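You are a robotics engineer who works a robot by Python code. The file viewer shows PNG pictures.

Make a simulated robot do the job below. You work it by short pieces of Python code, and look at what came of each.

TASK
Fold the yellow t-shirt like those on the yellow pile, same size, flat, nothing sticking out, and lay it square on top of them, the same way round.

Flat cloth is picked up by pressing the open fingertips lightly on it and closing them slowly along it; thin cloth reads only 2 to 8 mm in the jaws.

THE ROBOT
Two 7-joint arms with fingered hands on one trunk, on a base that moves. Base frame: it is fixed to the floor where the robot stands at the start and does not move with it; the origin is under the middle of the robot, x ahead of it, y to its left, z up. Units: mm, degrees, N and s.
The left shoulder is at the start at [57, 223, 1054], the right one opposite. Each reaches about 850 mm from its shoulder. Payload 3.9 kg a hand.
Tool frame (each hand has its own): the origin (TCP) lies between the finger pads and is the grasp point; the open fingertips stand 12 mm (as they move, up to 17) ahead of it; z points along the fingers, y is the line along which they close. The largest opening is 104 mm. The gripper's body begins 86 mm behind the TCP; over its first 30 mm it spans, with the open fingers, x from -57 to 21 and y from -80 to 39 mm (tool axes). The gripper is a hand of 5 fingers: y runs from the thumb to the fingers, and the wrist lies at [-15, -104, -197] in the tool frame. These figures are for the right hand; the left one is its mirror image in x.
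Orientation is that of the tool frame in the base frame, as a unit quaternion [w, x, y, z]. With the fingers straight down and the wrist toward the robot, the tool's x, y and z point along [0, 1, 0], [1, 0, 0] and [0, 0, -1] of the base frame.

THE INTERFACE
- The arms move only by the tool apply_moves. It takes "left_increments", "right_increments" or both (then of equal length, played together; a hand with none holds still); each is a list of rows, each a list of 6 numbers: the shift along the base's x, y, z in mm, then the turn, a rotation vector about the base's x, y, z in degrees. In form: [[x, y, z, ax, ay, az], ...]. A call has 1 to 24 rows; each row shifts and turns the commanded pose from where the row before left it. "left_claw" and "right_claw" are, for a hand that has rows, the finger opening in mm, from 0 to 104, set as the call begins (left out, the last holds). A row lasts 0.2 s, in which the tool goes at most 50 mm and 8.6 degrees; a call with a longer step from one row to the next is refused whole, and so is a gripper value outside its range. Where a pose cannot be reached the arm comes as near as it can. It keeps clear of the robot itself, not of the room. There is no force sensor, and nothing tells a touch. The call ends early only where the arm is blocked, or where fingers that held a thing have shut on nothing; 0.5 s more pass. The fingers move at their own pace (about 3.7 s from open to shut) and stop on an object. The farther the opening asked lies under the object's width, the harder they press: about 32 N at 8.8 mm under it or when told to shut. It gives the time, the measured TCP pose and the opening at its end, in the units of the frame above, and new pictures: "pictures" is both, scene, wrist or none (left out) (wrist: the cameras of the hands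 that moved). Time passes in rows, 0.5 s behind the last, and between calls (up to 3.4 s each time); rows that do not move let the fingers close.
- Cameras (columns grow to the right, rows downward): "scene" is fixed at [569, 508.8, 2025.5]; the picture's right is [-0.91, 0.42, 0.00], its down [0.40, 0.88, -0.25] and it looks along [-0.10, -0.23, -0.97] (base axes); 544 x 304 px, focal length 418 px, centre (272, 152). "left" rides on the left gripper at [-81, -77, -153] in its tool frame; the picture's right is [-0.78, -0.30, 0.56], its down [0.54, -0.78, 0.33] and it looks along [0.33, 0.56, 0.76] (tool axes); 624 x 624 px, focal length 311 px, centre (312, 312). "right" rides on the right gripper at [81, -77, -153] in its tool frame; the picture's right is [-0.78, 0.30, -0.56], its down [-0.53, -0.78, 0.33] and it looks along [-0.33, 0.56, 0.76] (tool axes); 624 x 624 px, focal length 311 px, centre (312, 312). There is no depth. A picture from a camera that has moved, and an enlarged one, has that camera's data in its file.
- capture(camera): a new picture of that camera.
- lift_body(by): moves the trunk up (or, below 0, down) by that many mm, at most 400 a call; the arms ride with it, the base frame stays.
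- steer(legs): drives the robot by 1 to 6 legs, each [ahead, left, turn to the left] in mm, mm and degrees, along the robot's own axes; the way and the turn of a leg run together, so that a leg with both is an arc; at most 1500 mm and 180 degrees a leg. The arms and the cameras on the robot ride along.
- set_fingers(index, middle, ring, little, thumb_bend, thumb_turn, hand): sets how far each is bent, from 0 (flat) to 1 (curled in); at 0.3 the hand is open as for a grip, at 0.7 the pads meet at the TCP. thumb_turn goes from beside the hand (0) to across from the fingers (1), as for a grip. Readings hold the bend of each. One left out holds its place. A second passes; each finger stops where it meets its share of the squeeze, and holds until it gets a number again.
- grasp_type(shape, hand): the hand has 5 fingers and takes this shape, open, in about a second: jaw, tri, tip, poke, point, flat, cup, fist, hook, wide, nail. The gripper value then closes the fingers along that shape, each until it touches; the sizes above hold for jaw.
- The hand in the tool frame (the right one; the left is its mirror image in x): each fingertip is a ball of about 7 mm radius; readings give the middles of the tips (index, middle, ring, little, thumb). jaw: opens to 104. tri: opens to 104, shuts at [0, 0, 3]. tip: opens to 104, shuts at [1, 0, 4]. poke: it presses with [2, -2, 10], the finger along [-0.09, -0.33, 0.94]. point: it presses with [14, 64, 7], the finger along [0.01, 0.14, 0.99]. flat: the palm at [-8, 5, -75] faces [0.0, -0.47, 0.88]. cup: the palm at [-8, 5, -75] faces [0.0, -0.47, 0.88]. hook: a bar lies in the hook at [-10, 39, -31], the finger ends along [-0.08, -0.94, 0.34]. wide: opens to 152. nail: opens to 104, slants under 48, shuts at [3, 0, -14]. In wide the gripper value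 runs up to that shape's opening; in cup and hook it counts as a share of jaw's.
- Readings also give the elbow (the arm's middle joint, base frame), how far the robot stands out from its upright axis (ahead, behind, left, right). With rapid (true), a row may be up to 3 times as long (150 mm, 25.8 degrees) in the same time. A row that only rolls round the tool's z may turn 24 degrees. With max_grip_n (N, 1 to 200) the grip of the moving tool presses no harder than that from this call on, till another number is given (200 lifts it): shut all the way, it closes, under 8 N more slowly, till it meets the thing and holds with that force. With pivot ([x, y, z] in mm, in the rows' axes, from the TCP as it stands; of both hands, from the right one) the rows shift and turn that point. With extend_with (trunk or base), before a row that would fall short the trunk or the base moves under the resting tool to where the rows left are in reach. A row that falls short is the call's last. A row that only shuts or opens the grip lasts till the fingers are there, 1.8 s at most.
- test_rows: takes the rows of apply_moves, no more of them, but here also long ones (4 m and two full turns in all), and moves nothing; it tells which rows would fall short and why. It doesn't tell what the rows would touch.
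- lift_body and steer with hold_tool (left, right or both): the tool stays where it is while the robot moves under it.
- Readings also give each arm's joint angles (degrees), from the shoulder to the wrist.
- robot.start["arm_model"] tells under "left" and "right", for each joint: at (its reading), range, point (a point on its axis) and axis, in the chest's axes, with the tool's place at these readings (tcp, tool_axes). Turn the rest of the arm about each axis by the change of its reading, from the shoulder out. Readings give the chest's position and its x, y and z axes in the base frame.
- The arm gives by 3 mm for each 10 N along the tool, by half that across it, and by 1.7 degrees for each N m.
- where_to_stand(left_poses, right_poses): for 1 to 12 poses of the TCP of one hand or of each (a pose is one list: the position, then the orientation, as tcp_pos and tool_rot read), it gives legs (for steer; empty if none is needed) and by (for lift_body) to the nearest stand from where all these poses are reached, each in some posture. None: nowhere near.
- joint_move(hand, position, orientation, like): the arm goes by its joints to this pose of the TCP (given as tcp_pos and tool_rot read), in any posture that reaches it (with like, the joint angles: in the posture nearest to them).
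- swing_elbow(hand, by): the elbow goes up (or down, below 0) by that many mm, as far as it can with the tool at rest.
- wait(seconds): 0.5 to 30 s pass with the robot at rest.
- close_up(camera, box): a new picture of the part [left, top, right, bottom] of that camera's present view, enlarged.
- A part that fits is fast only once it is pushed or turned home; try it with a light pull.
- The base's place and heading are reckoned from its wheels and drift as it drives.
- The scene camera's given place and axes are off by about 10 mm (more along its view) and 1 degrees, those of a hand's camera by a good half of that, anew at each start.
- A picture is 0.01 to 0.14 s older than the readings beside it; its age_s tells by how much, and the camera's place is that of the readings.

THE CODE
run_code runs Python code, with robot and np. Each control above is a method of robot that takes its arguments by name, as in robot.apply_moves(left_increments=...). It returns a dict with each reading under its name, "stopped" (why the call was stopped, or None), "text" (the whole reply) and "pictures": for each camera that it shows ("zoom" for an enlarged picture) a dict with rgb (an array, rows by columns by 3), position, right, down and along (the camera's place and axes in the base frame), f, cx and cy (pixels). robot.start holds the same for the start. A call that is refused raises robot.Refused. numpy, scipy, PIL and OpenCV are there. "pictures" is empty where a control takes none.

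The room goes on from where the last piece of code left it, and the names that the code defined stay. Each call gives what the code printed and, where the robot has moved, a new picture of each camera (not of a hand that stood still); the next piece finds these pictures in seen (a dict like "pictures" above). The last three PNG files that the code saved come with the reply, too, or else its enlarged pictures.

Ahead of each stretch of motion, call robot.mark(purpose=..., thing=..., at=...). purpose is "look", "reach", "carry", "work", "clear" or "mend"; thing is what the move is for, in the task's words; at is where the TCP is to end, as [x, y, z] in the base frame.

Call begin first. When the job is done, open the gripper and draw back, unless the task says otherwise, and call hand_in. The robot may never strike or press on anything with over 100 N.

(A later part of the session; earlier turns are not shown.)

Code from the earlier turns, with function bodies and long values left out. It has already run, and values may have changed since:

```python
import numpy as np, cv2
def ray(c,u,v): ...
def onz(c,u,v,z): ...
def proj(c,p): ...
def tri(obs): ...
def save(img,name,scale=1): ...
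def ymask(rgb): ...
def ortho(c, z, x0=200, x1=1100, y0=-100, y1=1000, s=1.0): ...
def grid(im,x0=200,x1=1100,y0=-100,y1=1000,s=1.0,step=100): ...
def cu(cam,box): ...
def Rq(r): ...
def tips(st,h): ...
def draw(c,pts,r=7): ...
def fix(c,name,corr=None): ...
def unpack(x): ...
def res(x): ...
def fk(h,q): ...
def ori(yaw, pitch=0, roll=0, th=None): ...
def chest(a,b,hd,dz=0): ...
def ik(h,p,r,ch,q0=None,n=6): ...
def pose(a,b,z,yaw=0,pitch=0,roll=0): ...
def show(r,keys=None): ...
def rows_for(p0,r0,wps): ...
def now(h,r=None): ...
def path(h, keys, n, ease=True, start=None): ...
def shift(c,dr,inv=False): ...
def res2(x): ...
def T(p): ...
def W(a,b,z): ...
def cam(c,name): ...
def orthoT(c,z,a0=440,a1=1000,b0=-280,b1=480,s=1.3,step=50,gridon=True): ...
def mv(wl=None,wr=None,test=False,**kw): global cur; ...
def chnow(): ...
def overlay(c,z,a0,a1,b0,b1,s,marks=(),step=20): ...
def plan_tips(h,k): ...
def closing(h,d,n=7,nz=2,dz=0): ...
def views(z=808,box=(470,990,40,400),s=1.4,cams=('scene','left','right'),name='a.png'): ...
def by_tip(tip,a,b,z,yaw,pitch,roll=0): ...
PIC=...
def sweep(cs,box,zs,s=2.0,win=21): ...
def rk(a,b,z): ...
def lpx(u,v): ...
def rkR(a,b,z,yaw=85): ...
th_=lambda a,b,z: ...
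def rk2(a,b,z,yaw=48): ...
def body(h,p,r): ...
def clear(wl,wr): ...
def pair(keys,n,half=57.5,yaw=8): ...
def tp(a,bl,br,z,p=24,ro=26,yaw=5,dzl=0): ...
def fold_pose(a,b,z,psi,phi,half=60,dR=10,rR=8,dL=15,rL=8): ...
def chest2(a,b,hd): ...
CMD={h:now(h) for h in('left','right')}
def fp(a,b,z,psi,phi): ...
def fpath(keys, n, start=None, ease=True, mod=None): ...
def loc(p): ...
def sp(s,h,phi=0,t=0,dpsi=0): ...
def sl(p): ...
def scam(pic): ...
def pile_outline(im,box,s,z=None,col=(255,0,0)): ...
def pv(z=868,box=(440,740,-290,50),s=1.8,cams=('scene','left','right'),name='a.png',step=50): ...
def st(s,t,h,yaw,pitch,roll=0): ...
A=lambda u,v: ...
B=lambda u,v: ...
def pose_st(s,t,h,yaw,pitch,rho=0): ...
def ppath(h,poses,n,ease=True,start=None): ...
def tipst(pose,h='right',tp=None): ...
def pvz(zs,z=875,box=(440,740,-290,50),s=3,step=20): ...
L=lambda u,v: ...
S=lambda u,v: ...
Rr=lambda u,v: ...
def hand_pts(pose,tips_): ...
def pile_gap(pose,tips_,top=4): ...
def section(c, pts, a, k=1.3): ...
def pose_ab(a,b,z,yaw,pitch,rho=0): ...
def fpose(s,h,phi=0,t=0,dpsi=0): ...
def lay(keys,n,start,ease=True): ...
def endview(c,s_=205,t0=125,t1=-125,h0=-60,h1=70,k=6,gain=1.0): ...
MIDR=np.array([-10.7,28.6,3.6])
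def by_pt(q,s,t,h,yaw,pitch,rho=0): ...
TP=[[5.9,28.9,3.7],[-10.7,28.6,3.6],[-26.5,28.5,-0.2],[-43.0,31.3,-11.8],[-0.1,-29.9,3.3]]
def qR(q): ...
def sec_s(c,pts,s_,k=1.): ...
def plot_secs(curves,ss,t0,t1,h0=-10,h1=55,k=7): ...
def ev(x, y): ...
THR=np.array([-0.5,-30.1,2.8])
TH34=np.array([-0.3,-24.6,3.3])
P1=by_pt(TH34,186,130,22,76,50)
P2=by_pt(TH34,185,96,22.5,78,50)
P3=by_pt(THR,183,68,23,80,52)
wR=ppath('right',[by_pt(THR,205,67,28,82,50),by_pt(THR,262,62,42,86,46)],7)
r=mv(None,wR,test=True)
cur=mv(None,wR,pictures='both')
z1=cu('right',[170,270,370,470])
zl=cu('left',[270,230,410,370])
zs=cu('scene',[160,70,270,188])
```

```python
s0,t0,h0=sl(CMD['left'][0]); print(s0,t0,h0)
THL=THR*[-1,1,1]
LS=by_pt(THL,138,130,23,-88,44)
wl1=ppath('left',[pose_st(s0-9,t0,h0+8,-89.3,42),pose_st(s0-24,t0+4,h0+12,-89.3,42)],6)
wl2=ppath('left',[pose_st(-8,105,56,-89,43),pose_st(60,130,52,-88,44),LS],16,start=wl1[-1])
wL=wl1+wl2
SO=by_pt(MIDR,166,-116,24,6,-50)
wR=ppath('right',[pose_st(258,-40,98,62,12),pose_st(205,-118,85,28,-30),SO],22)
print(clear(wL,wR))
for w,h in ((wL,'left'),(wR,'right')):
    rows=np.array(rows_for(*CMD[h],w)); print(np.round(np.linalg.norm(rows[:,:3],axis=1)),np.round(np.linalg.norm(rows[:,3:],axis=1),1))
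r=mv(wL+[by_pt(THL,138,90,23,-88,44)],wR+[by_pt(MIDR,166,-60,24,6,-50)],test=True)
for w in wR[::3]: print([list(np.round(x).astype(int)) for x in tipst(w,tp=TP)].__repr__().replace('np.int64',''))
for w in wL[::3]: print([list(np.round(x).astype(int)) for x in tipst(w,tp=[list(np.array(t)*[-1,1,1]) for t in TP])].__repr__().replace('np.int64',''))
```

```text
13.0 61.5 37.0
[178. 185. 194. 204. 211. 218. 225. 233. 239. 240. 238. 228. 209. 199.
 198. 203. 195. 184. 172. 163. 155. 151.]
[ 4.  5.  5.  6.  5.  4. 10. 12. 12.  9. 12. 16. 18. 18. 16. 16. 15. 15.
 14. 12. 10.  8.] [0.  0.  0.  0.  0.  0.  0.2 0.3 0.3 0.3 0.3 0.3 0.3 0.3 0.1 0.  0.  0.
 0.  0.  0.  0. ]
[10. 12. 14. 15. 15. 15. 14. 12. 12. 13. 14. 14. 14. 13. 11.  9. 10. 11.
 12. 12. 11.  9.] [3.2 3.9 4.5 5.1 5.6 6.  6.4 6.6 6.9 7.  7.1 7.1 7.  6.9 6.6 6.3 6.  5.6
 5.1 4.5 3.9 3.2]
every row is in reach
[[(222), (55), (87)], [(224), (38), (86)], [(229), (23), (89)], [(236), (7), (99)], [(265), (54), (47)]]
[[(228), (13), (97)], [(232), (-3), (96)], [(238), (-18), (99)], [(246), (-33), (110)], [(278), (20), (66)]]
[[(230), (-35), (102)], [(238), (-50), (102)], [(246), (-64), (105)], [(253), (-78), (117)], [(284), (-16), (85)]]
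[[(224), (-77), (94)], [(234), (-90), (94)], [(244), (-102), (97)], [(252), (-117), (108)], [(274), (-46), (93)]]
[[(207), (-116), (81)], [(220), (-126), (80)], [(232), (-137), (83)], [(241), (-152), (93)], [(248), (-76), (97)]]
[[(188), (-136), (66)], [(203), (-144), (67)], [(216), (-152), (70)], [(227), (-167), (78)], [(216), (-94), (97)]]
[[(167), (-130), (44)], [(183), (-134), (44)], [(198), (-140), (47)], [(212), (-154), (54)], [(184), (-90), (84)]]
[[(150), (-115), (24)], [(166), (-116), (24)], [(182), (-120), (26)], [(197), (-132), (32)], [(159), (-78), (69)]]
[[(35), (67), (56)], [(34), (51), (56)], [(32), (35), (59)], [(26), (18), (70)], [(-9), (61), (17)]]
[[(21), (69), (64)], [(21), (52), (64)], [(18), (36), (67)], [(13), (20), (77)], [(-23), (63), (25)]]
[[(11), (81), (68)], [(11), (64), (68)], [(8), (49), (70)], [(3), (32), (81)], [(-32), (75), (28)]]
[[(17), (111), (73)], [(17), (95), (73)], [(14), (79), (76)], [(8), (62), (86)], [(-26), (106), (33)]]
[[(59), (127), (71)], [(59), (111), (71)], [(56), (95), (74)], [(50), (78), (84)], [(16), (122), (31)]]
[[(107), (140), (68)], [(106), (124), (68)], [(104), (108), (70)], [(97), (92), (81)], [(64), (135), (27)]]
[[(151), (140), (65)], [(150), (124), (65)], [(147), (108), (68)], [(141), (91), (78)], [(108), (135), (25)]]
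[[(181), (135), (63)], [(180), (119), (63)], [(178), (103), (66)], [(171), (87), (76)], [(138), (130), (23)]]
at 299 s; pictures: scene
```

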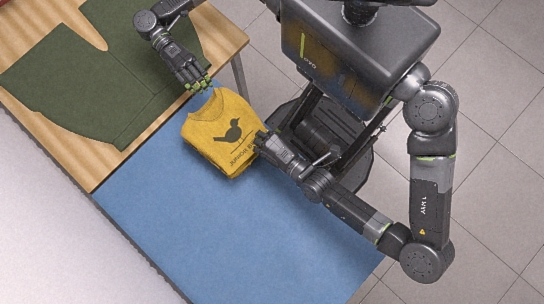

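```python
robot.mark(purpose='reach',thing='side folds of the yellow t-shirt',at=[float(x) for x in np.round(SO[0])])
cur=mv(wL[:9],wR[:9],left_claw=45,pictures='both'); PA=cur['pictures']
zs=cu('scene',[160,70,270,188]); a1=pvz(zs,z=882,box=(440,720,-260,40),s=3)
ze=cu('right',[0,230,380,610]); save(ze['rgb'],'ze.png',1.5)
cur=mv(wL[9:],wR[9:],pictures='both'); PIC.update(cur['pictures'])
zs=cu('scene',[160,70,270,188]); save(np.hstack([a1,pvz(zs,z=882,box=(440,720,-260,40),s=3)]),'a.png')
zl=cu('left',[200,300,400,500]); save(zl['rgb'],'zl.png',1.3)
```

```text
t 301.3 stopped None
left T [480.7  17.4 909. ] err [ 0.   0.9 -0.3] rot [ 0.2  0.2 -0.1] gap 45.6 q [  49.   51. -104.  128.   24.    6.   15.] elbow [ 469.  514. 1084.]
   tips [[-5.7, 30.2, 3.7], [11.1, 29.5, 3.4], [27.2, 29.9, -0.6], [42.9, 32.7, -11.3], [-0.1, -31.2, 3.7]] bend [0.53, 0.52, 0.53, 0.52, 0.51, 1.0]
right T [ 635.6 -247.9  951.2] err [ 1.   1.3 -0.5] rot [ 0.3 -0.  -0. ] gap 44.1 q [ -9.  65.   7. 120.  93. -63. -37.] elbow [ 304. -472. 1096.]
   tips [[5.6, 29.0, 3.1], [-10.6, 29.0, 3.9], [-27.5, 29.9, 0.8], [-43.6, 32.2, -12.6], [-0.1, -30.0, 2.9]] bend [0.53, 0.53, 0.53, 0.53, 0.53, 1.0]
t 304.8 stopped None
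left T [ 452.9 -152.8  898.8] err [ 1.   1.  -1.1] rot [0.1 0.1 0.2] gap 45.6 q [ 28.  20. -88. 115.  18. -15.  10.] elbow [452. 363. 955.]
   tips [[-5.7, 30.2, 3.7], [11.1, 29.5, 3.4], [27.2, 29.9, -0.6], [42.9, 32.7, -11.3], [-0.1, -31.2, 3.7]] bend [0.53, 0.52, 0.53, 0.52, 0.51, 1.0]
right T [ 682.7 -148.9  901.4] err [ 1.4  1.1 -0.8] rot [-0.  -0.2 -0.1] gap 44.1 q [  58.   37.  -64.   89.   72. -104.   41.] elbow [ 541. -356. 1094.]
   tips [[5.6, 29.0, 3.1], [-10.6, 29.0, 3.9], [-27.5, 29.9, 0.8], [-43.6, 32.2, -12.6], [-0.1, -30.0, 2.9]] bend [0.53, 0.53, 0.53, 0.53, 0.53, 1.0]
at 305 s; pictures: scene, right, left, ze.png, a.png, zl.png
```

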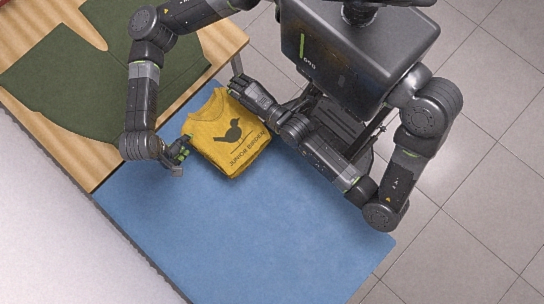

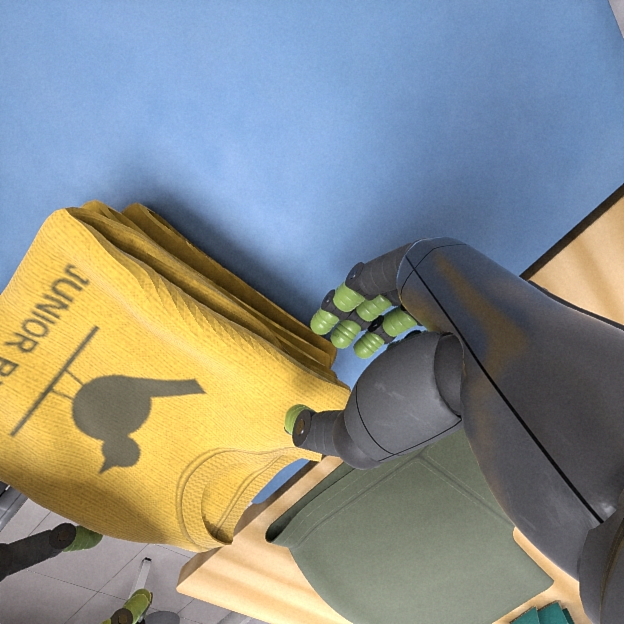

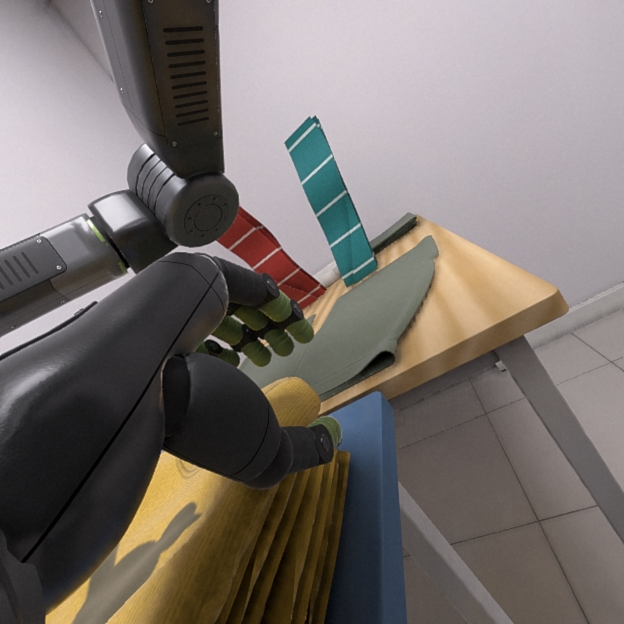

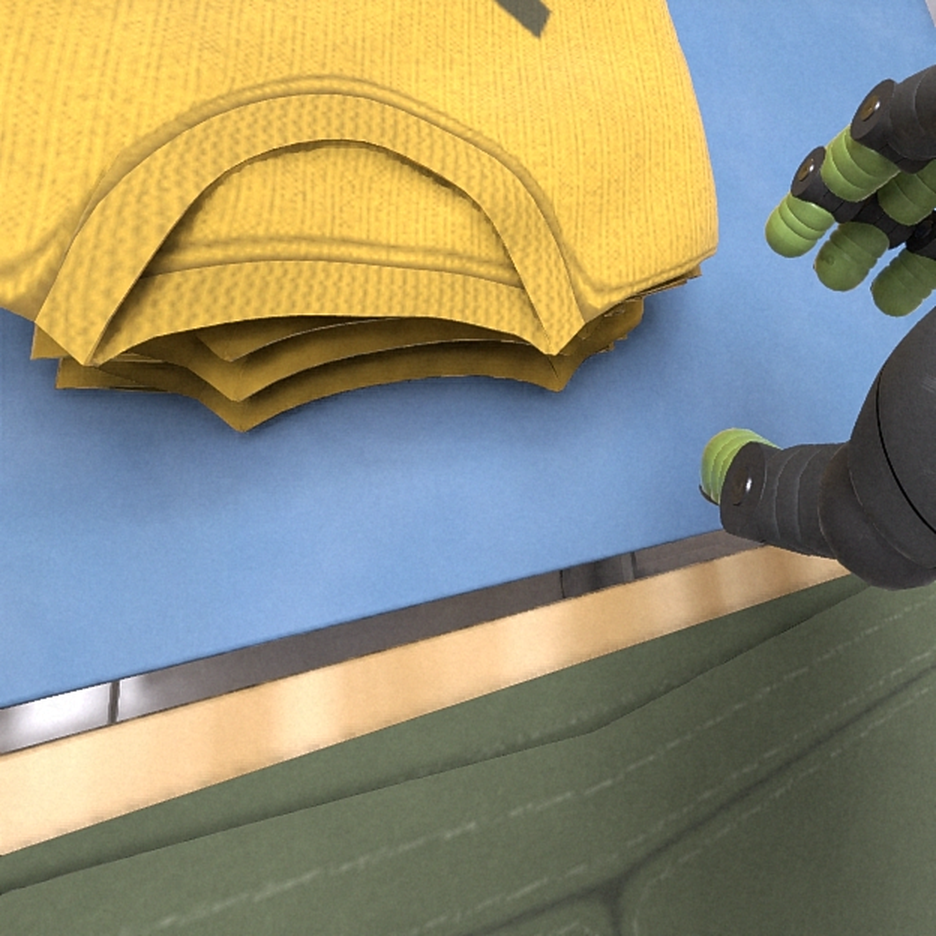

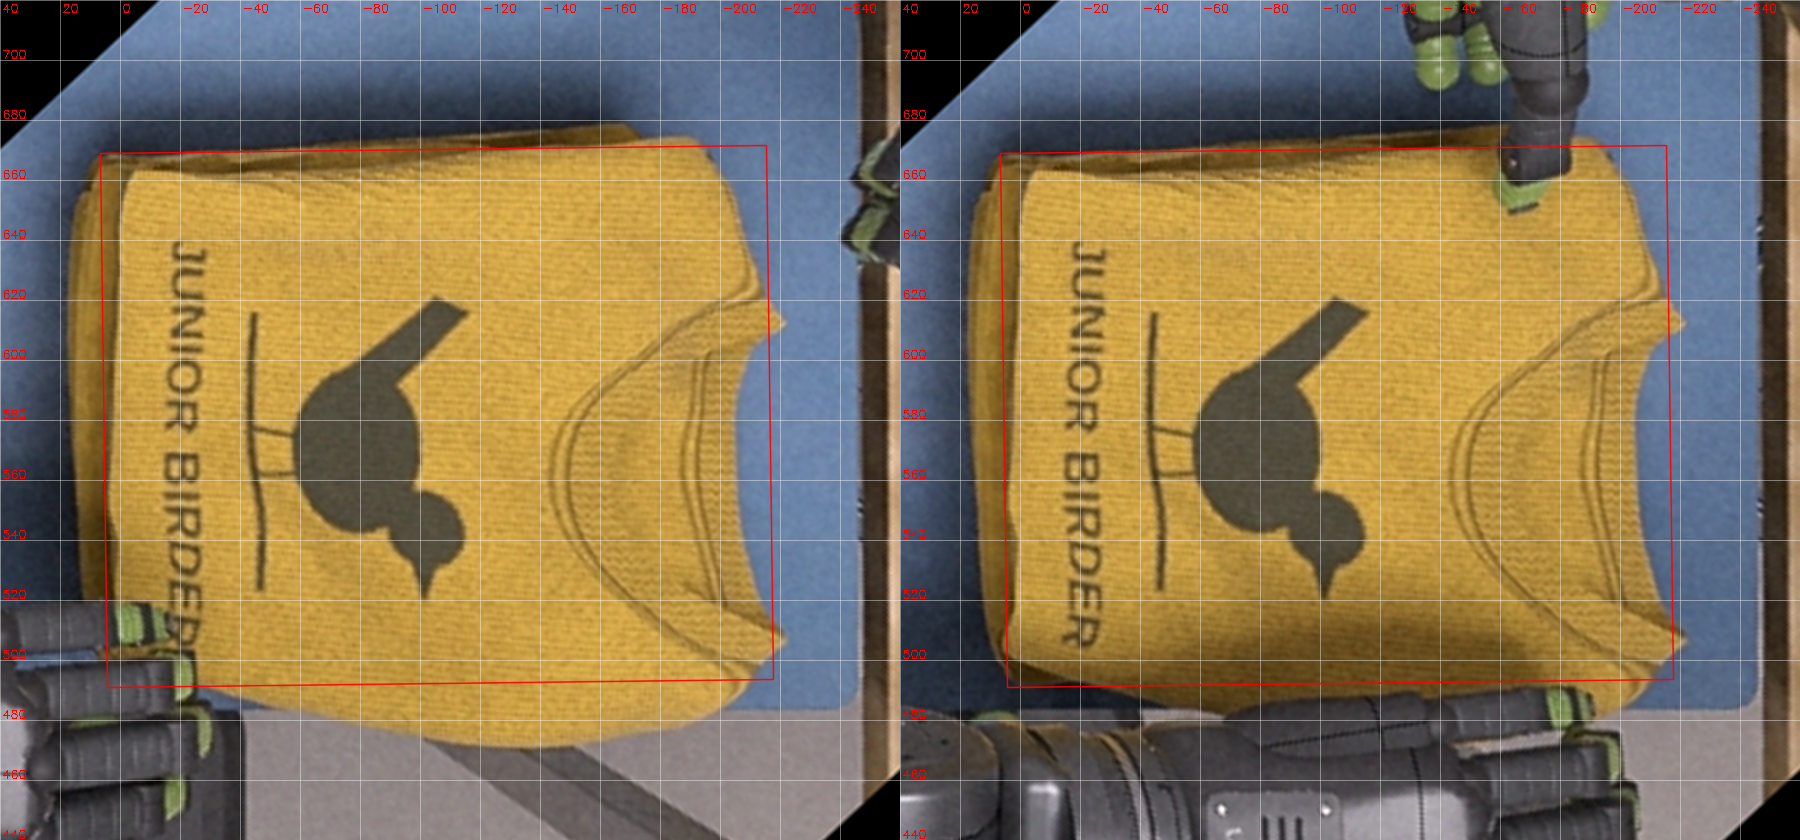

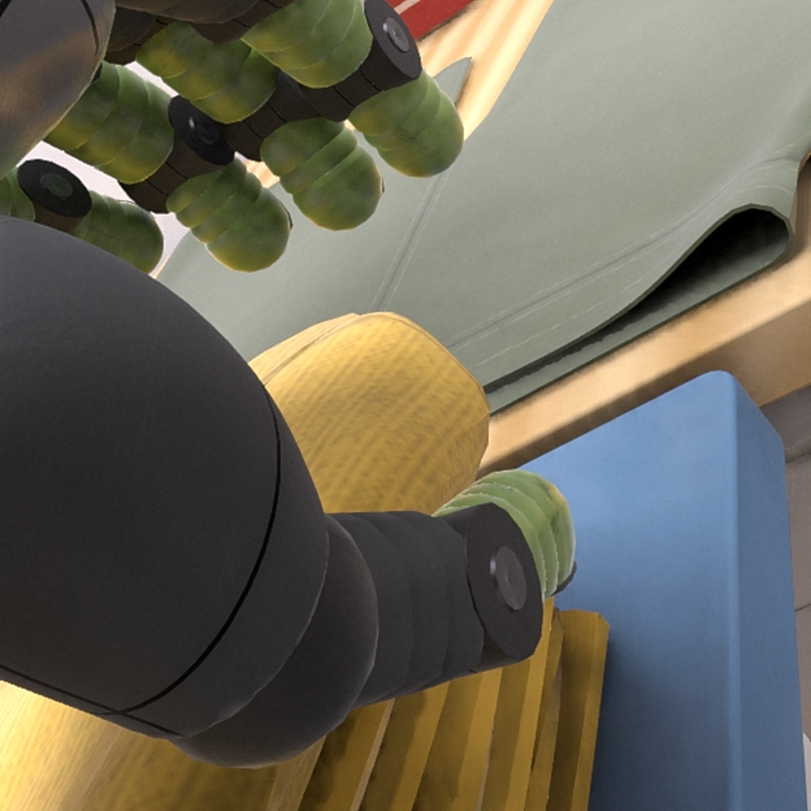

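```python
zr=cu('right',[190,260,390,460]); save(zr['rgb'],'zr.png',1.5)
save(cv2.resize(PA['left']['rgb'][260:500,200:440],None,fx=4,fy=4,interpolation=cv2.INTER_CUBIC),'pl.png',1)
zl2=cu('left',[170,424,370,624]); save(zl2['rgb'],'zl.png',1.3)
```

```text
at 305 s; pictures: zr.png, pl.png, zl.png
```

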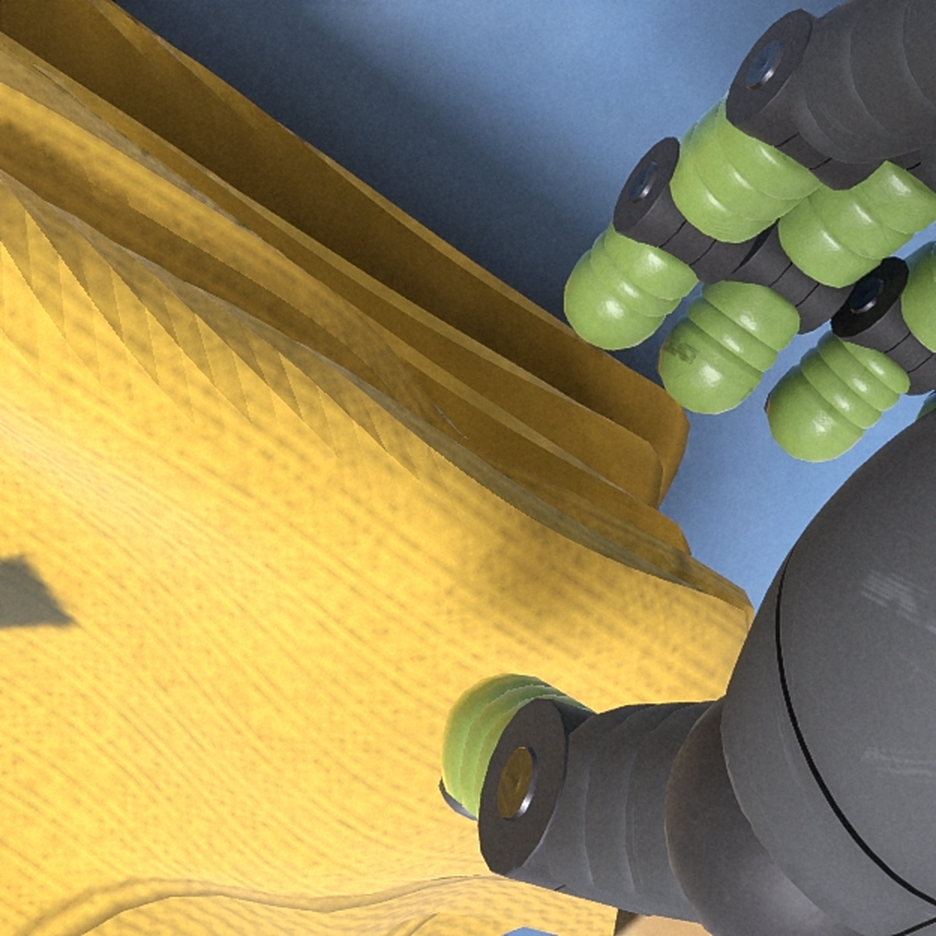

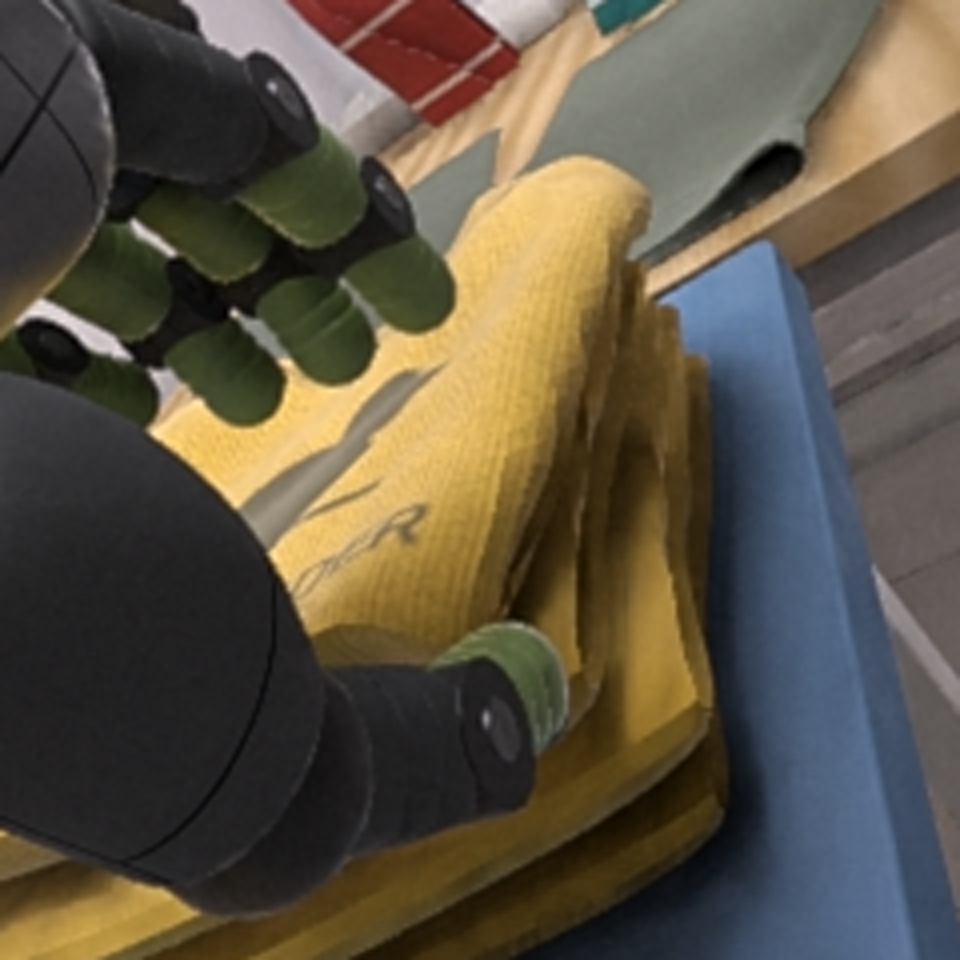

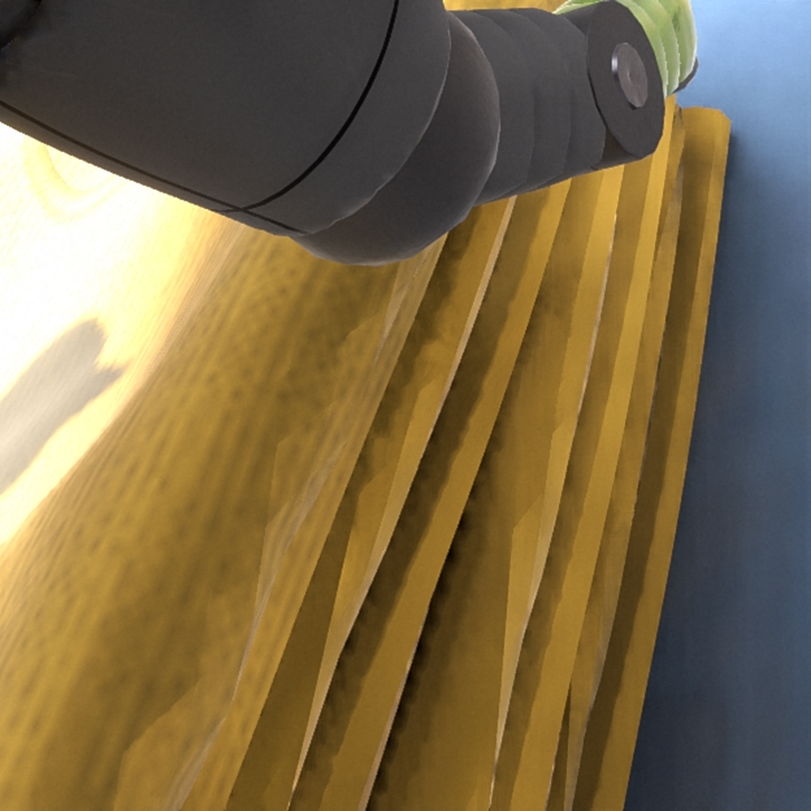

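```python
cr=cam(zr,'right'); cl2=cam(zl2,'left'); cl=cam(zl,'left'); cpl=cam(PA['left'],'left'); cr0=cam(PIC['right'],'right'); cs=scam(zs); ce=cam(ze,'right')
def so(a,b): return tuple(proj(cs,W(a,b,882)))
near=[(cs,[so(*q) for q in ((490,-30),(483,-60),(478,-80),(474,-100),(471,-130),(472,-150),(476,-170),(481,-190))],1,(255,150,0)),
 (cl2,[(445,238),(400,370),(350,480),(290,640),(228,811)],1.3,(0,0,255)),
 (cl,[(490,410),(485,450),(478,470)],1.3,(0,0,255)),
 (cl,[(320,515),(300,440),(265,385),(250,360),(300,330),(385,312),(440,345),(490,410)],1.3,(0,160,0)),
 (cpl,[(200+u/4,260+v/4) for u,v in ((648,215),(618,270),(600,330),(575,420),(535,520),(505,610))],1,(0,200,255)),
 (cr0,[(0,478),(30,505),(70,525),(120,540),(170,548),(200,551)],1,(255,0,0))]
far=[(cs,[so(*q) for q in ((661,-50),(664,-100),(668,-130),(672,-160),(674,-190))],1,(255,150,0)),
 (cr,[(0,168),(150,262),(300,342),(420,425),(520,485),(640,550),(750,610)],1.5,(255,0,0)),
 (cr,[(0,45),(130,140),(250,235),(370,320),(440,410),(470,440)],1.5,(0,0,255)),
 (ce,[(665,0),(690,80),(710,160),(718,245)],1.5,(200,0,200))]
save(np.vstack([plot_secs(near,(110,135,160,185),130,70),plot_secs(far,(130,150,166,185),-50,-110)]),'a.png')
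p,e=tri([(cr,75/1.5,623/1.5),(ce,541/1.5,37/1.5),(cs,*so(616,-116))]); print('tail',sl(p),e)
p,e=tri([(cr0,100,473),(cl2,127/1.3,366/1.3),(cs,*so(520,-101))]); print('beak',sl(p),e)
```

```text
tail [121.5 -35.1  30. ] [array([ 0.6, -0.2]), array([-0.9, -0.6]), array([-0.4,  0.1])]
beak [105.4  61.2  29.3] [array([-0.1, -0.6]), array([ 0.1, -2.3]), array([ 0. , -0.1])]
at 305 s; pictures: a.png
```

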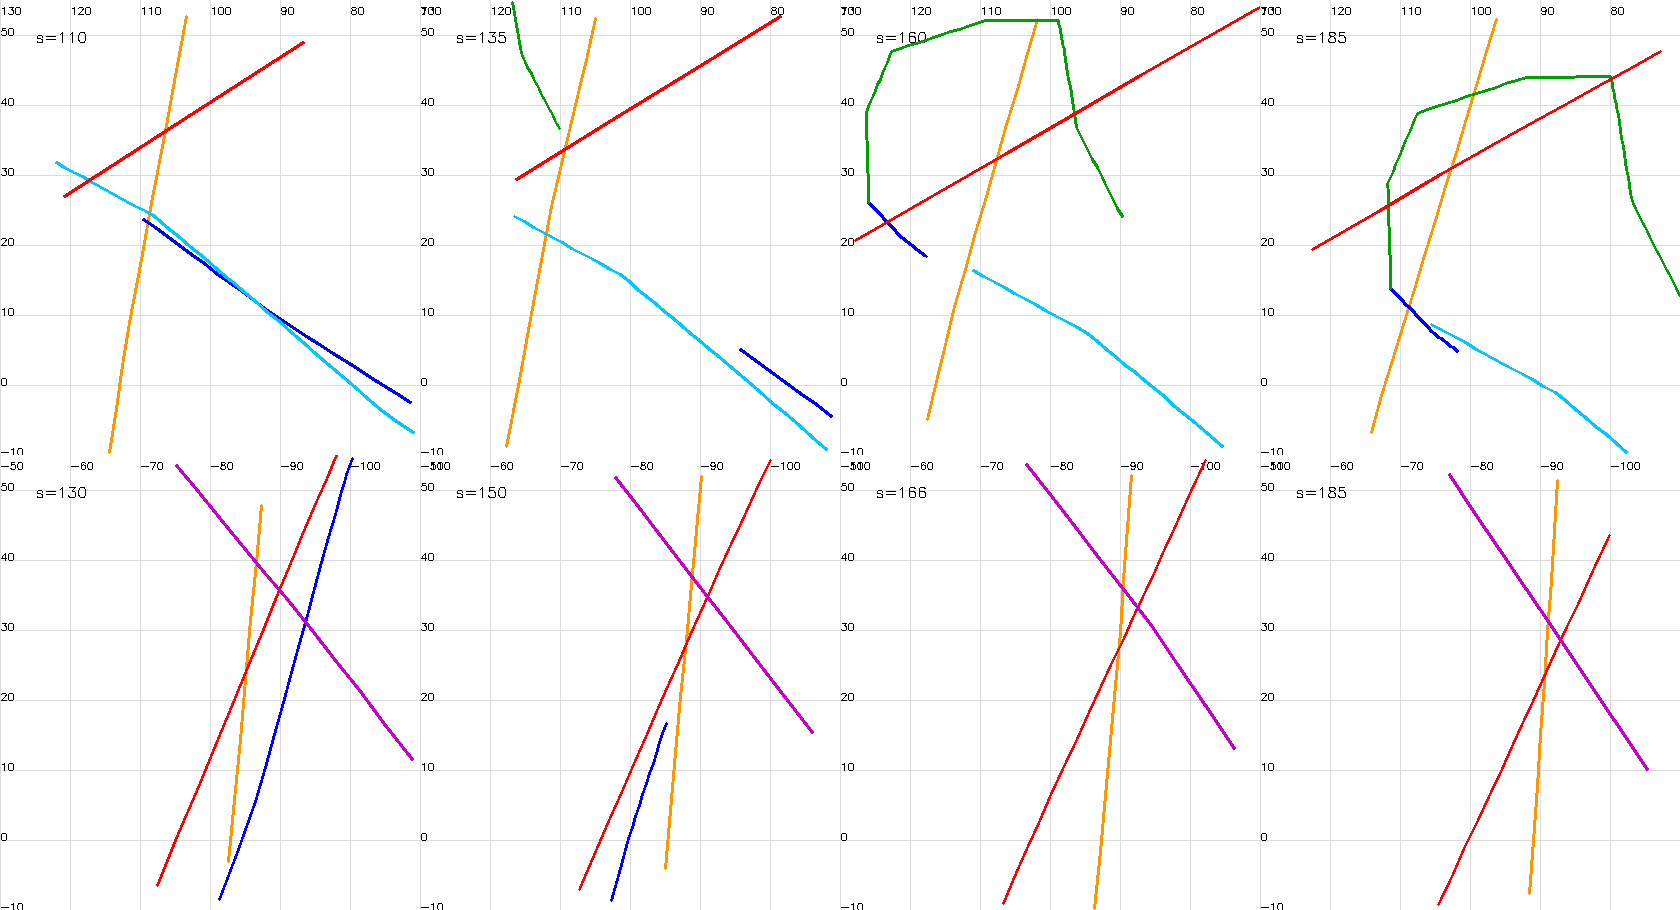

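```python
IN=by_pt(MIDR,166,-75,24,8,-46)
wR=ppath('right',[IN],7); wL=ppath('left',[by_pt(THL,138,119,25,-84,44)],7)
r=mv(wL,wR,test=True)
robot.mark(purpose='work',thing='side folds of the yellow t-shirt',at=[float(x) for x in np.round(IN[0])])
cur=mv(wL,wR,pictures='both'); PIC.update(cur['pictures'])
zr=cu('right',[170,250,400,480]); save(zr['rgb'],'zr.png',1.4)
zs=cu('scene',[160,70,270,188]); save(pvz(zs,z=882,box=(440,720,-260,40),s=3),'a.png')
print(tipst(now('right')))
```

```text
every row is in reach
t 306.9 stopped None
left T [ 464.6 -152.2  901.4] err [ 0.3  1.4 -0.5] rot [ 0.3  0.2 -0.4] gap 45.6 q [ 24.  20. -84. 116.  16. -18.  10.] elbow [436. 362. 946.]
   tips [[-5.7, 30.2, 3.7], [11.1, 29.5, 3.4], [27.2, 29.9, -0.6], [42.9, 32.7, -11.3], [-0.1, -31.2, 3.7]] bend [0.53, 0.52, 0.53, 0.52, 0.51, 1.0]
right T [ 640.  -149.7  900.9] err [ 1.5  1.6 -0.2] rot [ 0.  -0.2 -0.1] gap 44.1 q [  57.   44.  -67.  104.   73. -100.   47.] elbow [ 518. -389. 1103.]
   tips [[6.1, 29.7, 3.3], [-10.6, 29.0, 3.9], [-27.5, 29.9, 0.8], [-43.6, 32.2, -12.6], [-0.1, -30.0, 2.9]] bend [0.53, 0.53, 0.53, 0.53, 0.53, 1.0]
[array([147.6, -75.5,  23.3]), array([164.3, -76.6,  23.4]), array([180.7, -81.6,  24.9]), array([195.3, -94.8,  32.6]), array([158.9, -35.3,  66.4])]
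at 307 s; pictures: scene, right, left, zr.png, a.png
```

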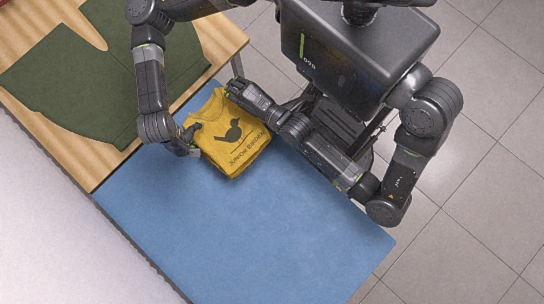

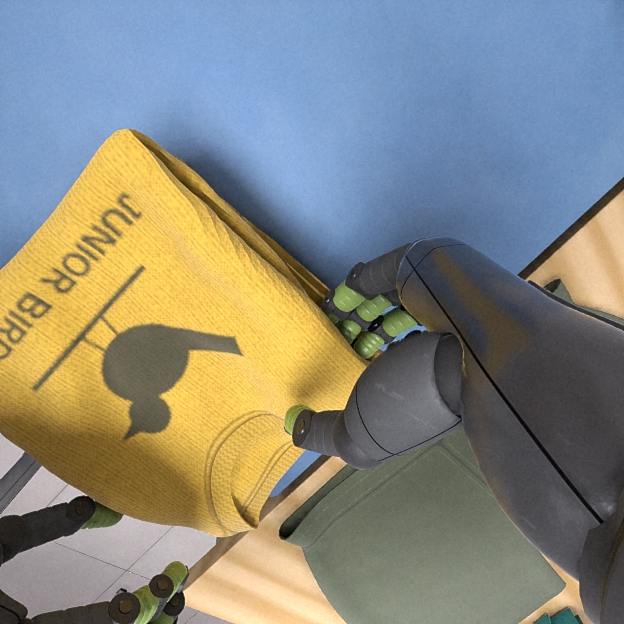

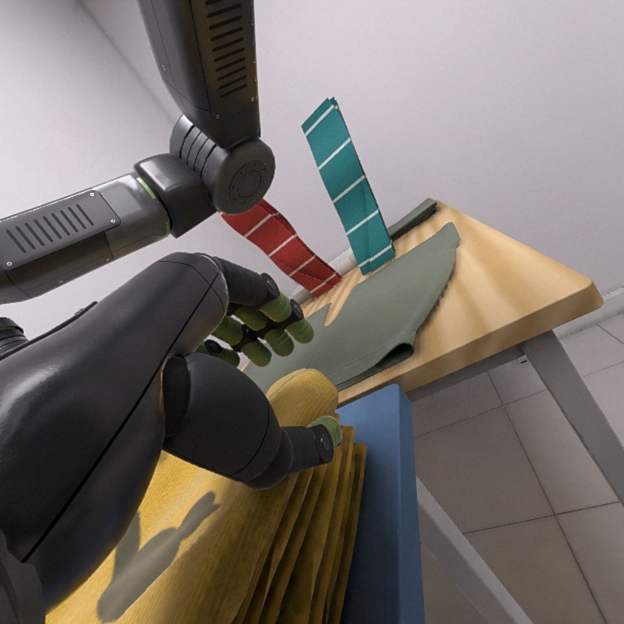

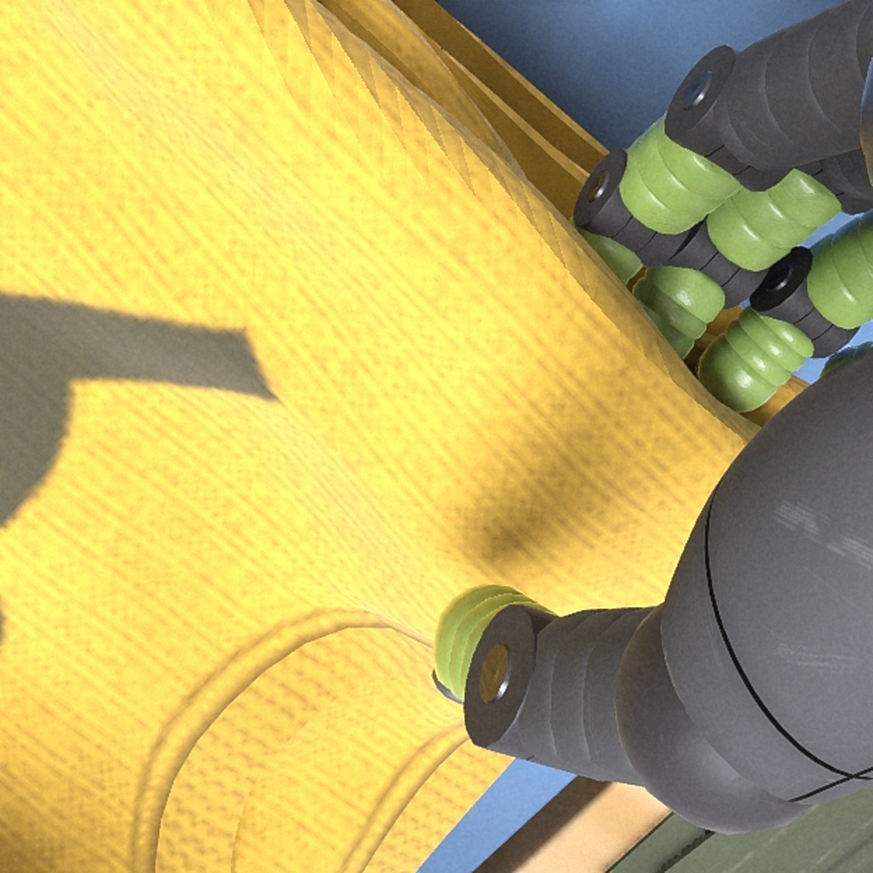

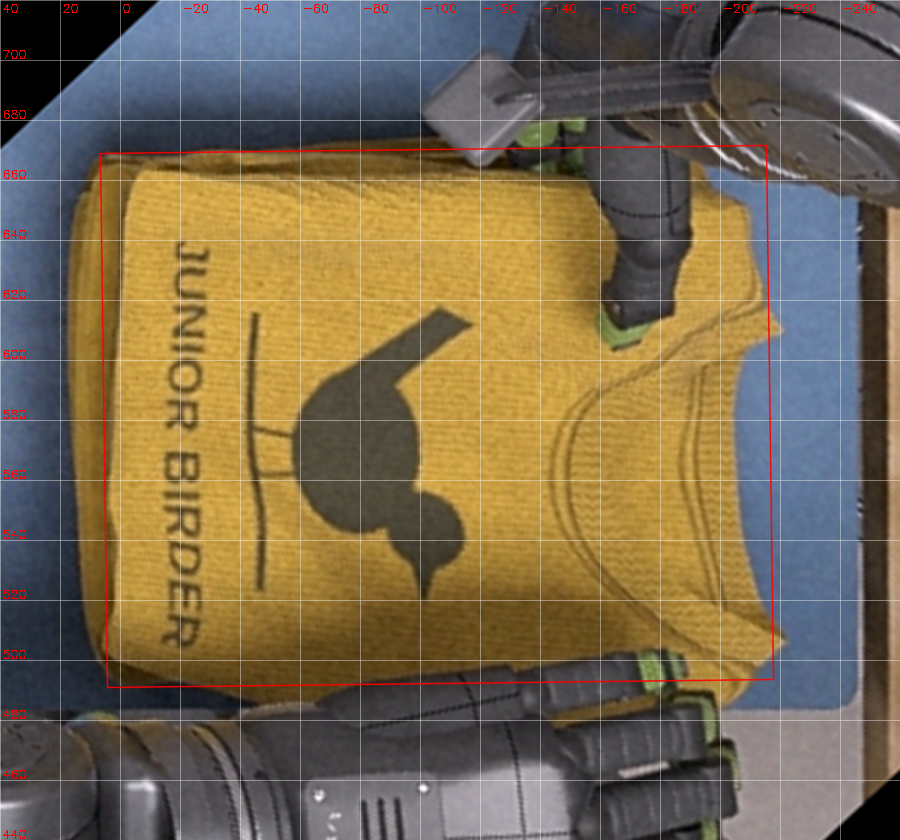

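```python
p,r=CMD['right']; yv=r.apply([0,1.,0])
wR=[(p+yv*17*min(1,max(0,(i+0.3)/7.3)),r) for i in range(9)]
wL=ppath('left',[by_pt(THL,138,108,25.5,-84,44)],9)
cur=mv(wL,wR,right_claw=0,pictures='both'); PIC.update(cur['pictures'])
zr=cu('right',[170,250,400,480]); save(zr['rgb'],'zr.png',1.4)
zs=cu('scene',[160,70,270,188]); save(pvz(zs,z=882,box=(440,720,-260,40),s=3),'a.png')
print(tipst(now('right')))
```

```text
t 310.9 stopped None
left T [ 475.5 -152.2  902.3] err [ 0.2  1.3 -0.1] rot [ 0.3  0.2 -0.4] gap 45.6 q [ 26.  20. -84. 115.  17. -17.  11.] elbow [446. 362. 951.]
   tips [[-5.7, 30.2, 3.7], [11.1, 29.5, 3.4], [27.2, 29.9, -0.6], [42.9, 32.7, -11.3], [-0.1, -31.2, 3.7]] bend [0.53, 0.52, 0.53, 0.52, 0.51, 1.0]
right T [ 651.5 -148.4  888. ] err [ 1.4  1.3 -0.8] rot [ 0.  -0.2 -0.1] gap 0.0 q [ 57.  42. -68. 100.  72. -98.  45.] elbow [ 522. -382. 1098.]
   tips [[7.1, 5.0, 5.5], [-11.2, 4.6, 5.0], [-28.1, -0.2, 1.3], [-42.7, 0.3, -12.2], [0.5, -10.0, 5.7]] bend [0.67, 0.7, 0.71, 0.72, 0.7, 1.0]
[array([147.8, -68.3,  26.6]), array([165.9, -70.7,  27.2]), array([182.8, -72.1,  33.3]), array([196. , -83.9,  42.3]), array([155.7, -58.6,  37.2])]
at 311 s; pictures: scene, right, left, zr.png, a.png
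```

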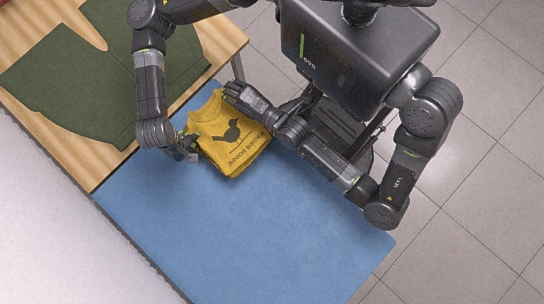

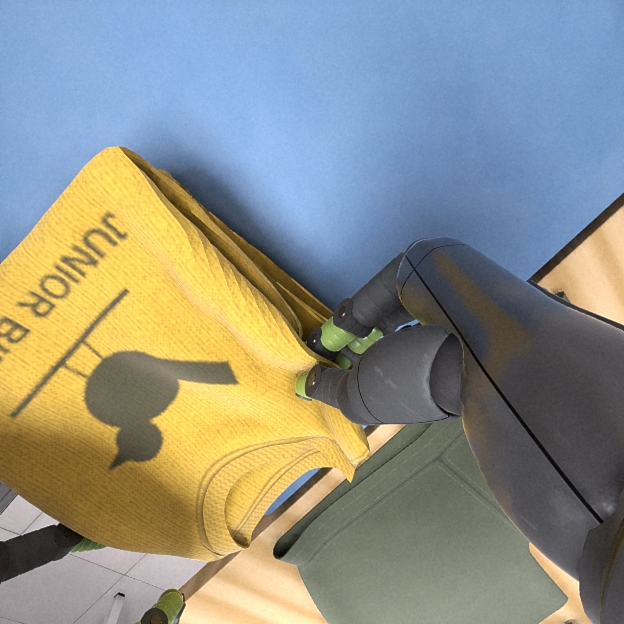

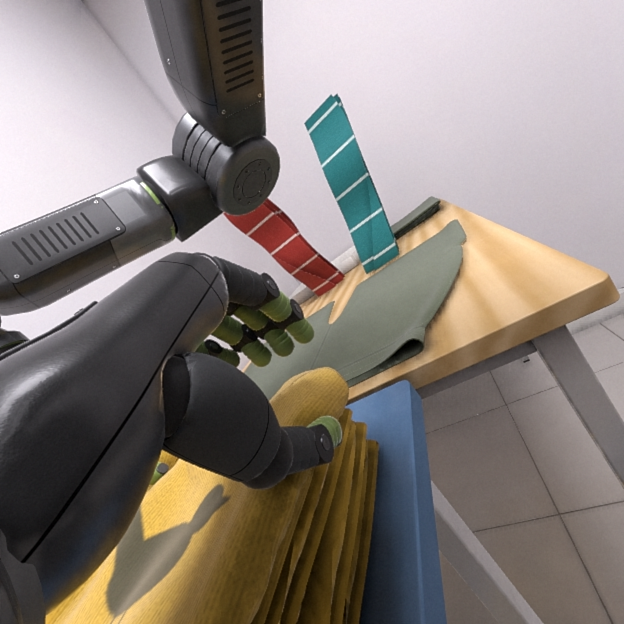

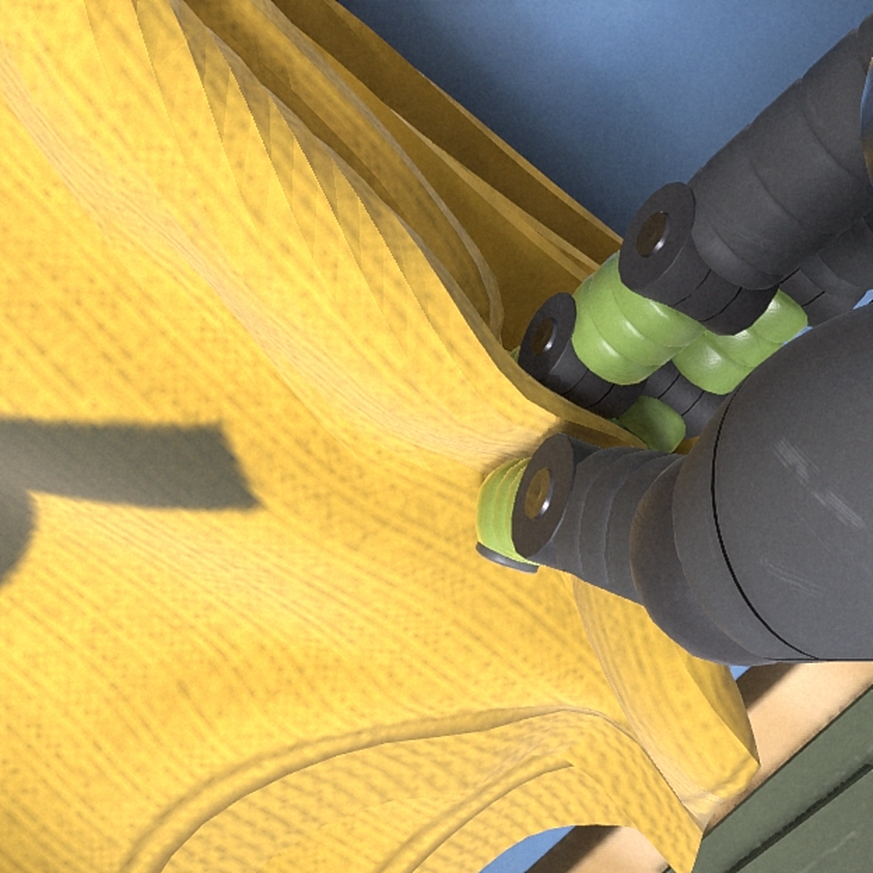

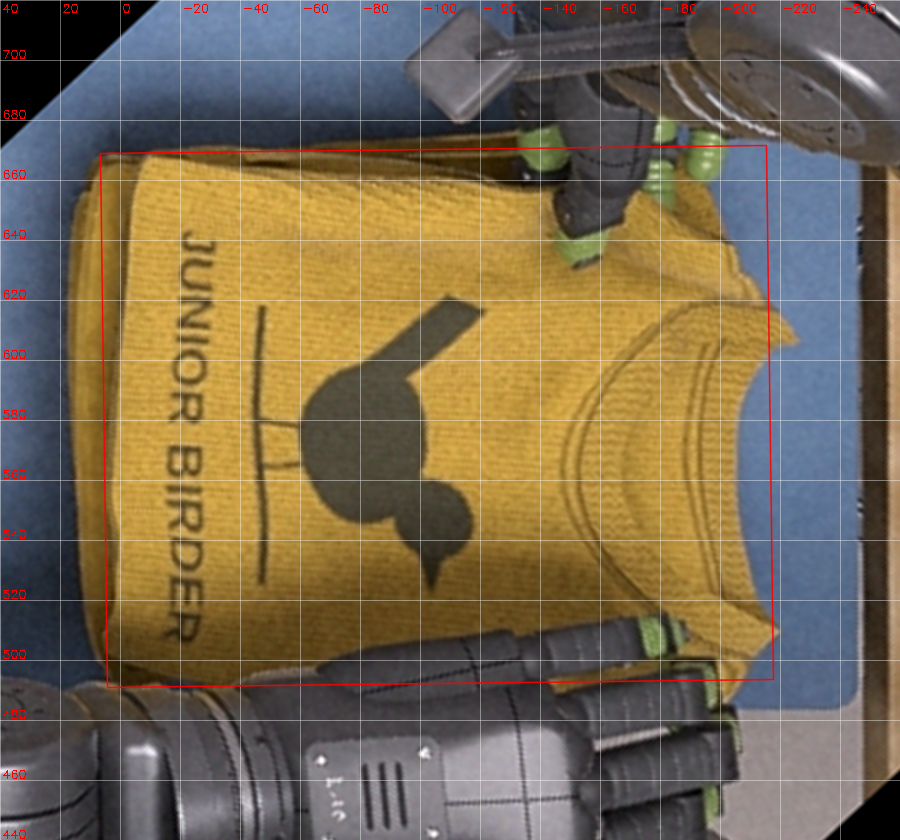

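```python
s0,t0,h0=sl(CMD['right'][0]); print(s0,t0,h0)
wR=ppath('right',[pose_st(s0-7,t0-18,h0+2,8,-56)],6)
wL=ppath('left',[by_pt(THL,139,94,26,-84,44)],6)
r=mv(wL,wR,test=True)
cur=mv(wL,wR,pictures='both'); PIC.update(cur['pictures'])
zr=cu('right',[170,250,400,480]); save(zr['rgb'],'zr.png',1.4)
zs=cu('scene',[160,70,270,188]); save(pvz(zs,z=882,box=(440,720,-260,40),s=3),'a.png')
zl=cu('left',[180,330,400,550]); save(zl['rgb'],'zl.png',1.3)
print(tipst(now('right')))
```

```text
156.1 -68.2 34.8
every row is in reach
t 312.7 stopped None
left T [ 489.1 -153.   902.6] err [-0.2  1.3 -0.3] rot [ 0.3  0.2 -0.4] gap 45.6 q [ 29.  19. -84. 114.  19. -16.  11.] elbow [458. 361. 958.]
   tips [[-5.7, 30.2, 3.7], [11.1, 29.5, 3.4], [27.2, 29.9, -0.6], [42.9, 32.7, -11.3], [-0.1, -31.2, 3.7]] bend [0.53, 0.52, 0.53, 0.52, 0.51, 1.0]
right T [ 669.4 -141.6  889.9] err [ 1.4  1.  -0.9] rot [-0.  -0.2  0.4] gap 0.0 q [  61.   35.  -71.   85.   78. -104.   39.] elbow [ 552. -346. 1103.]
   tips [[7.1, 5.0, 5.5], [-11.2, 4.6, 5.0], [-28.1, -0.2, 1.3], [-42.7, 0.3, -12.2], [0.5, -10.0, 5.7]] bend [0.67, 0.7, 0.71, 0.72, 0.7, 1.0]
[array([141.4, -84.9,  28.7]), array([159.5, -87.6,  29.3]), array([176.1, -90.2,  35.4]), array([ 189.1, -103.5,   42.6]), array([149. , -77.3,  41. ])]
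at 313 s; pictures: scene, right, left, zr.png, a.png, zl.png
```

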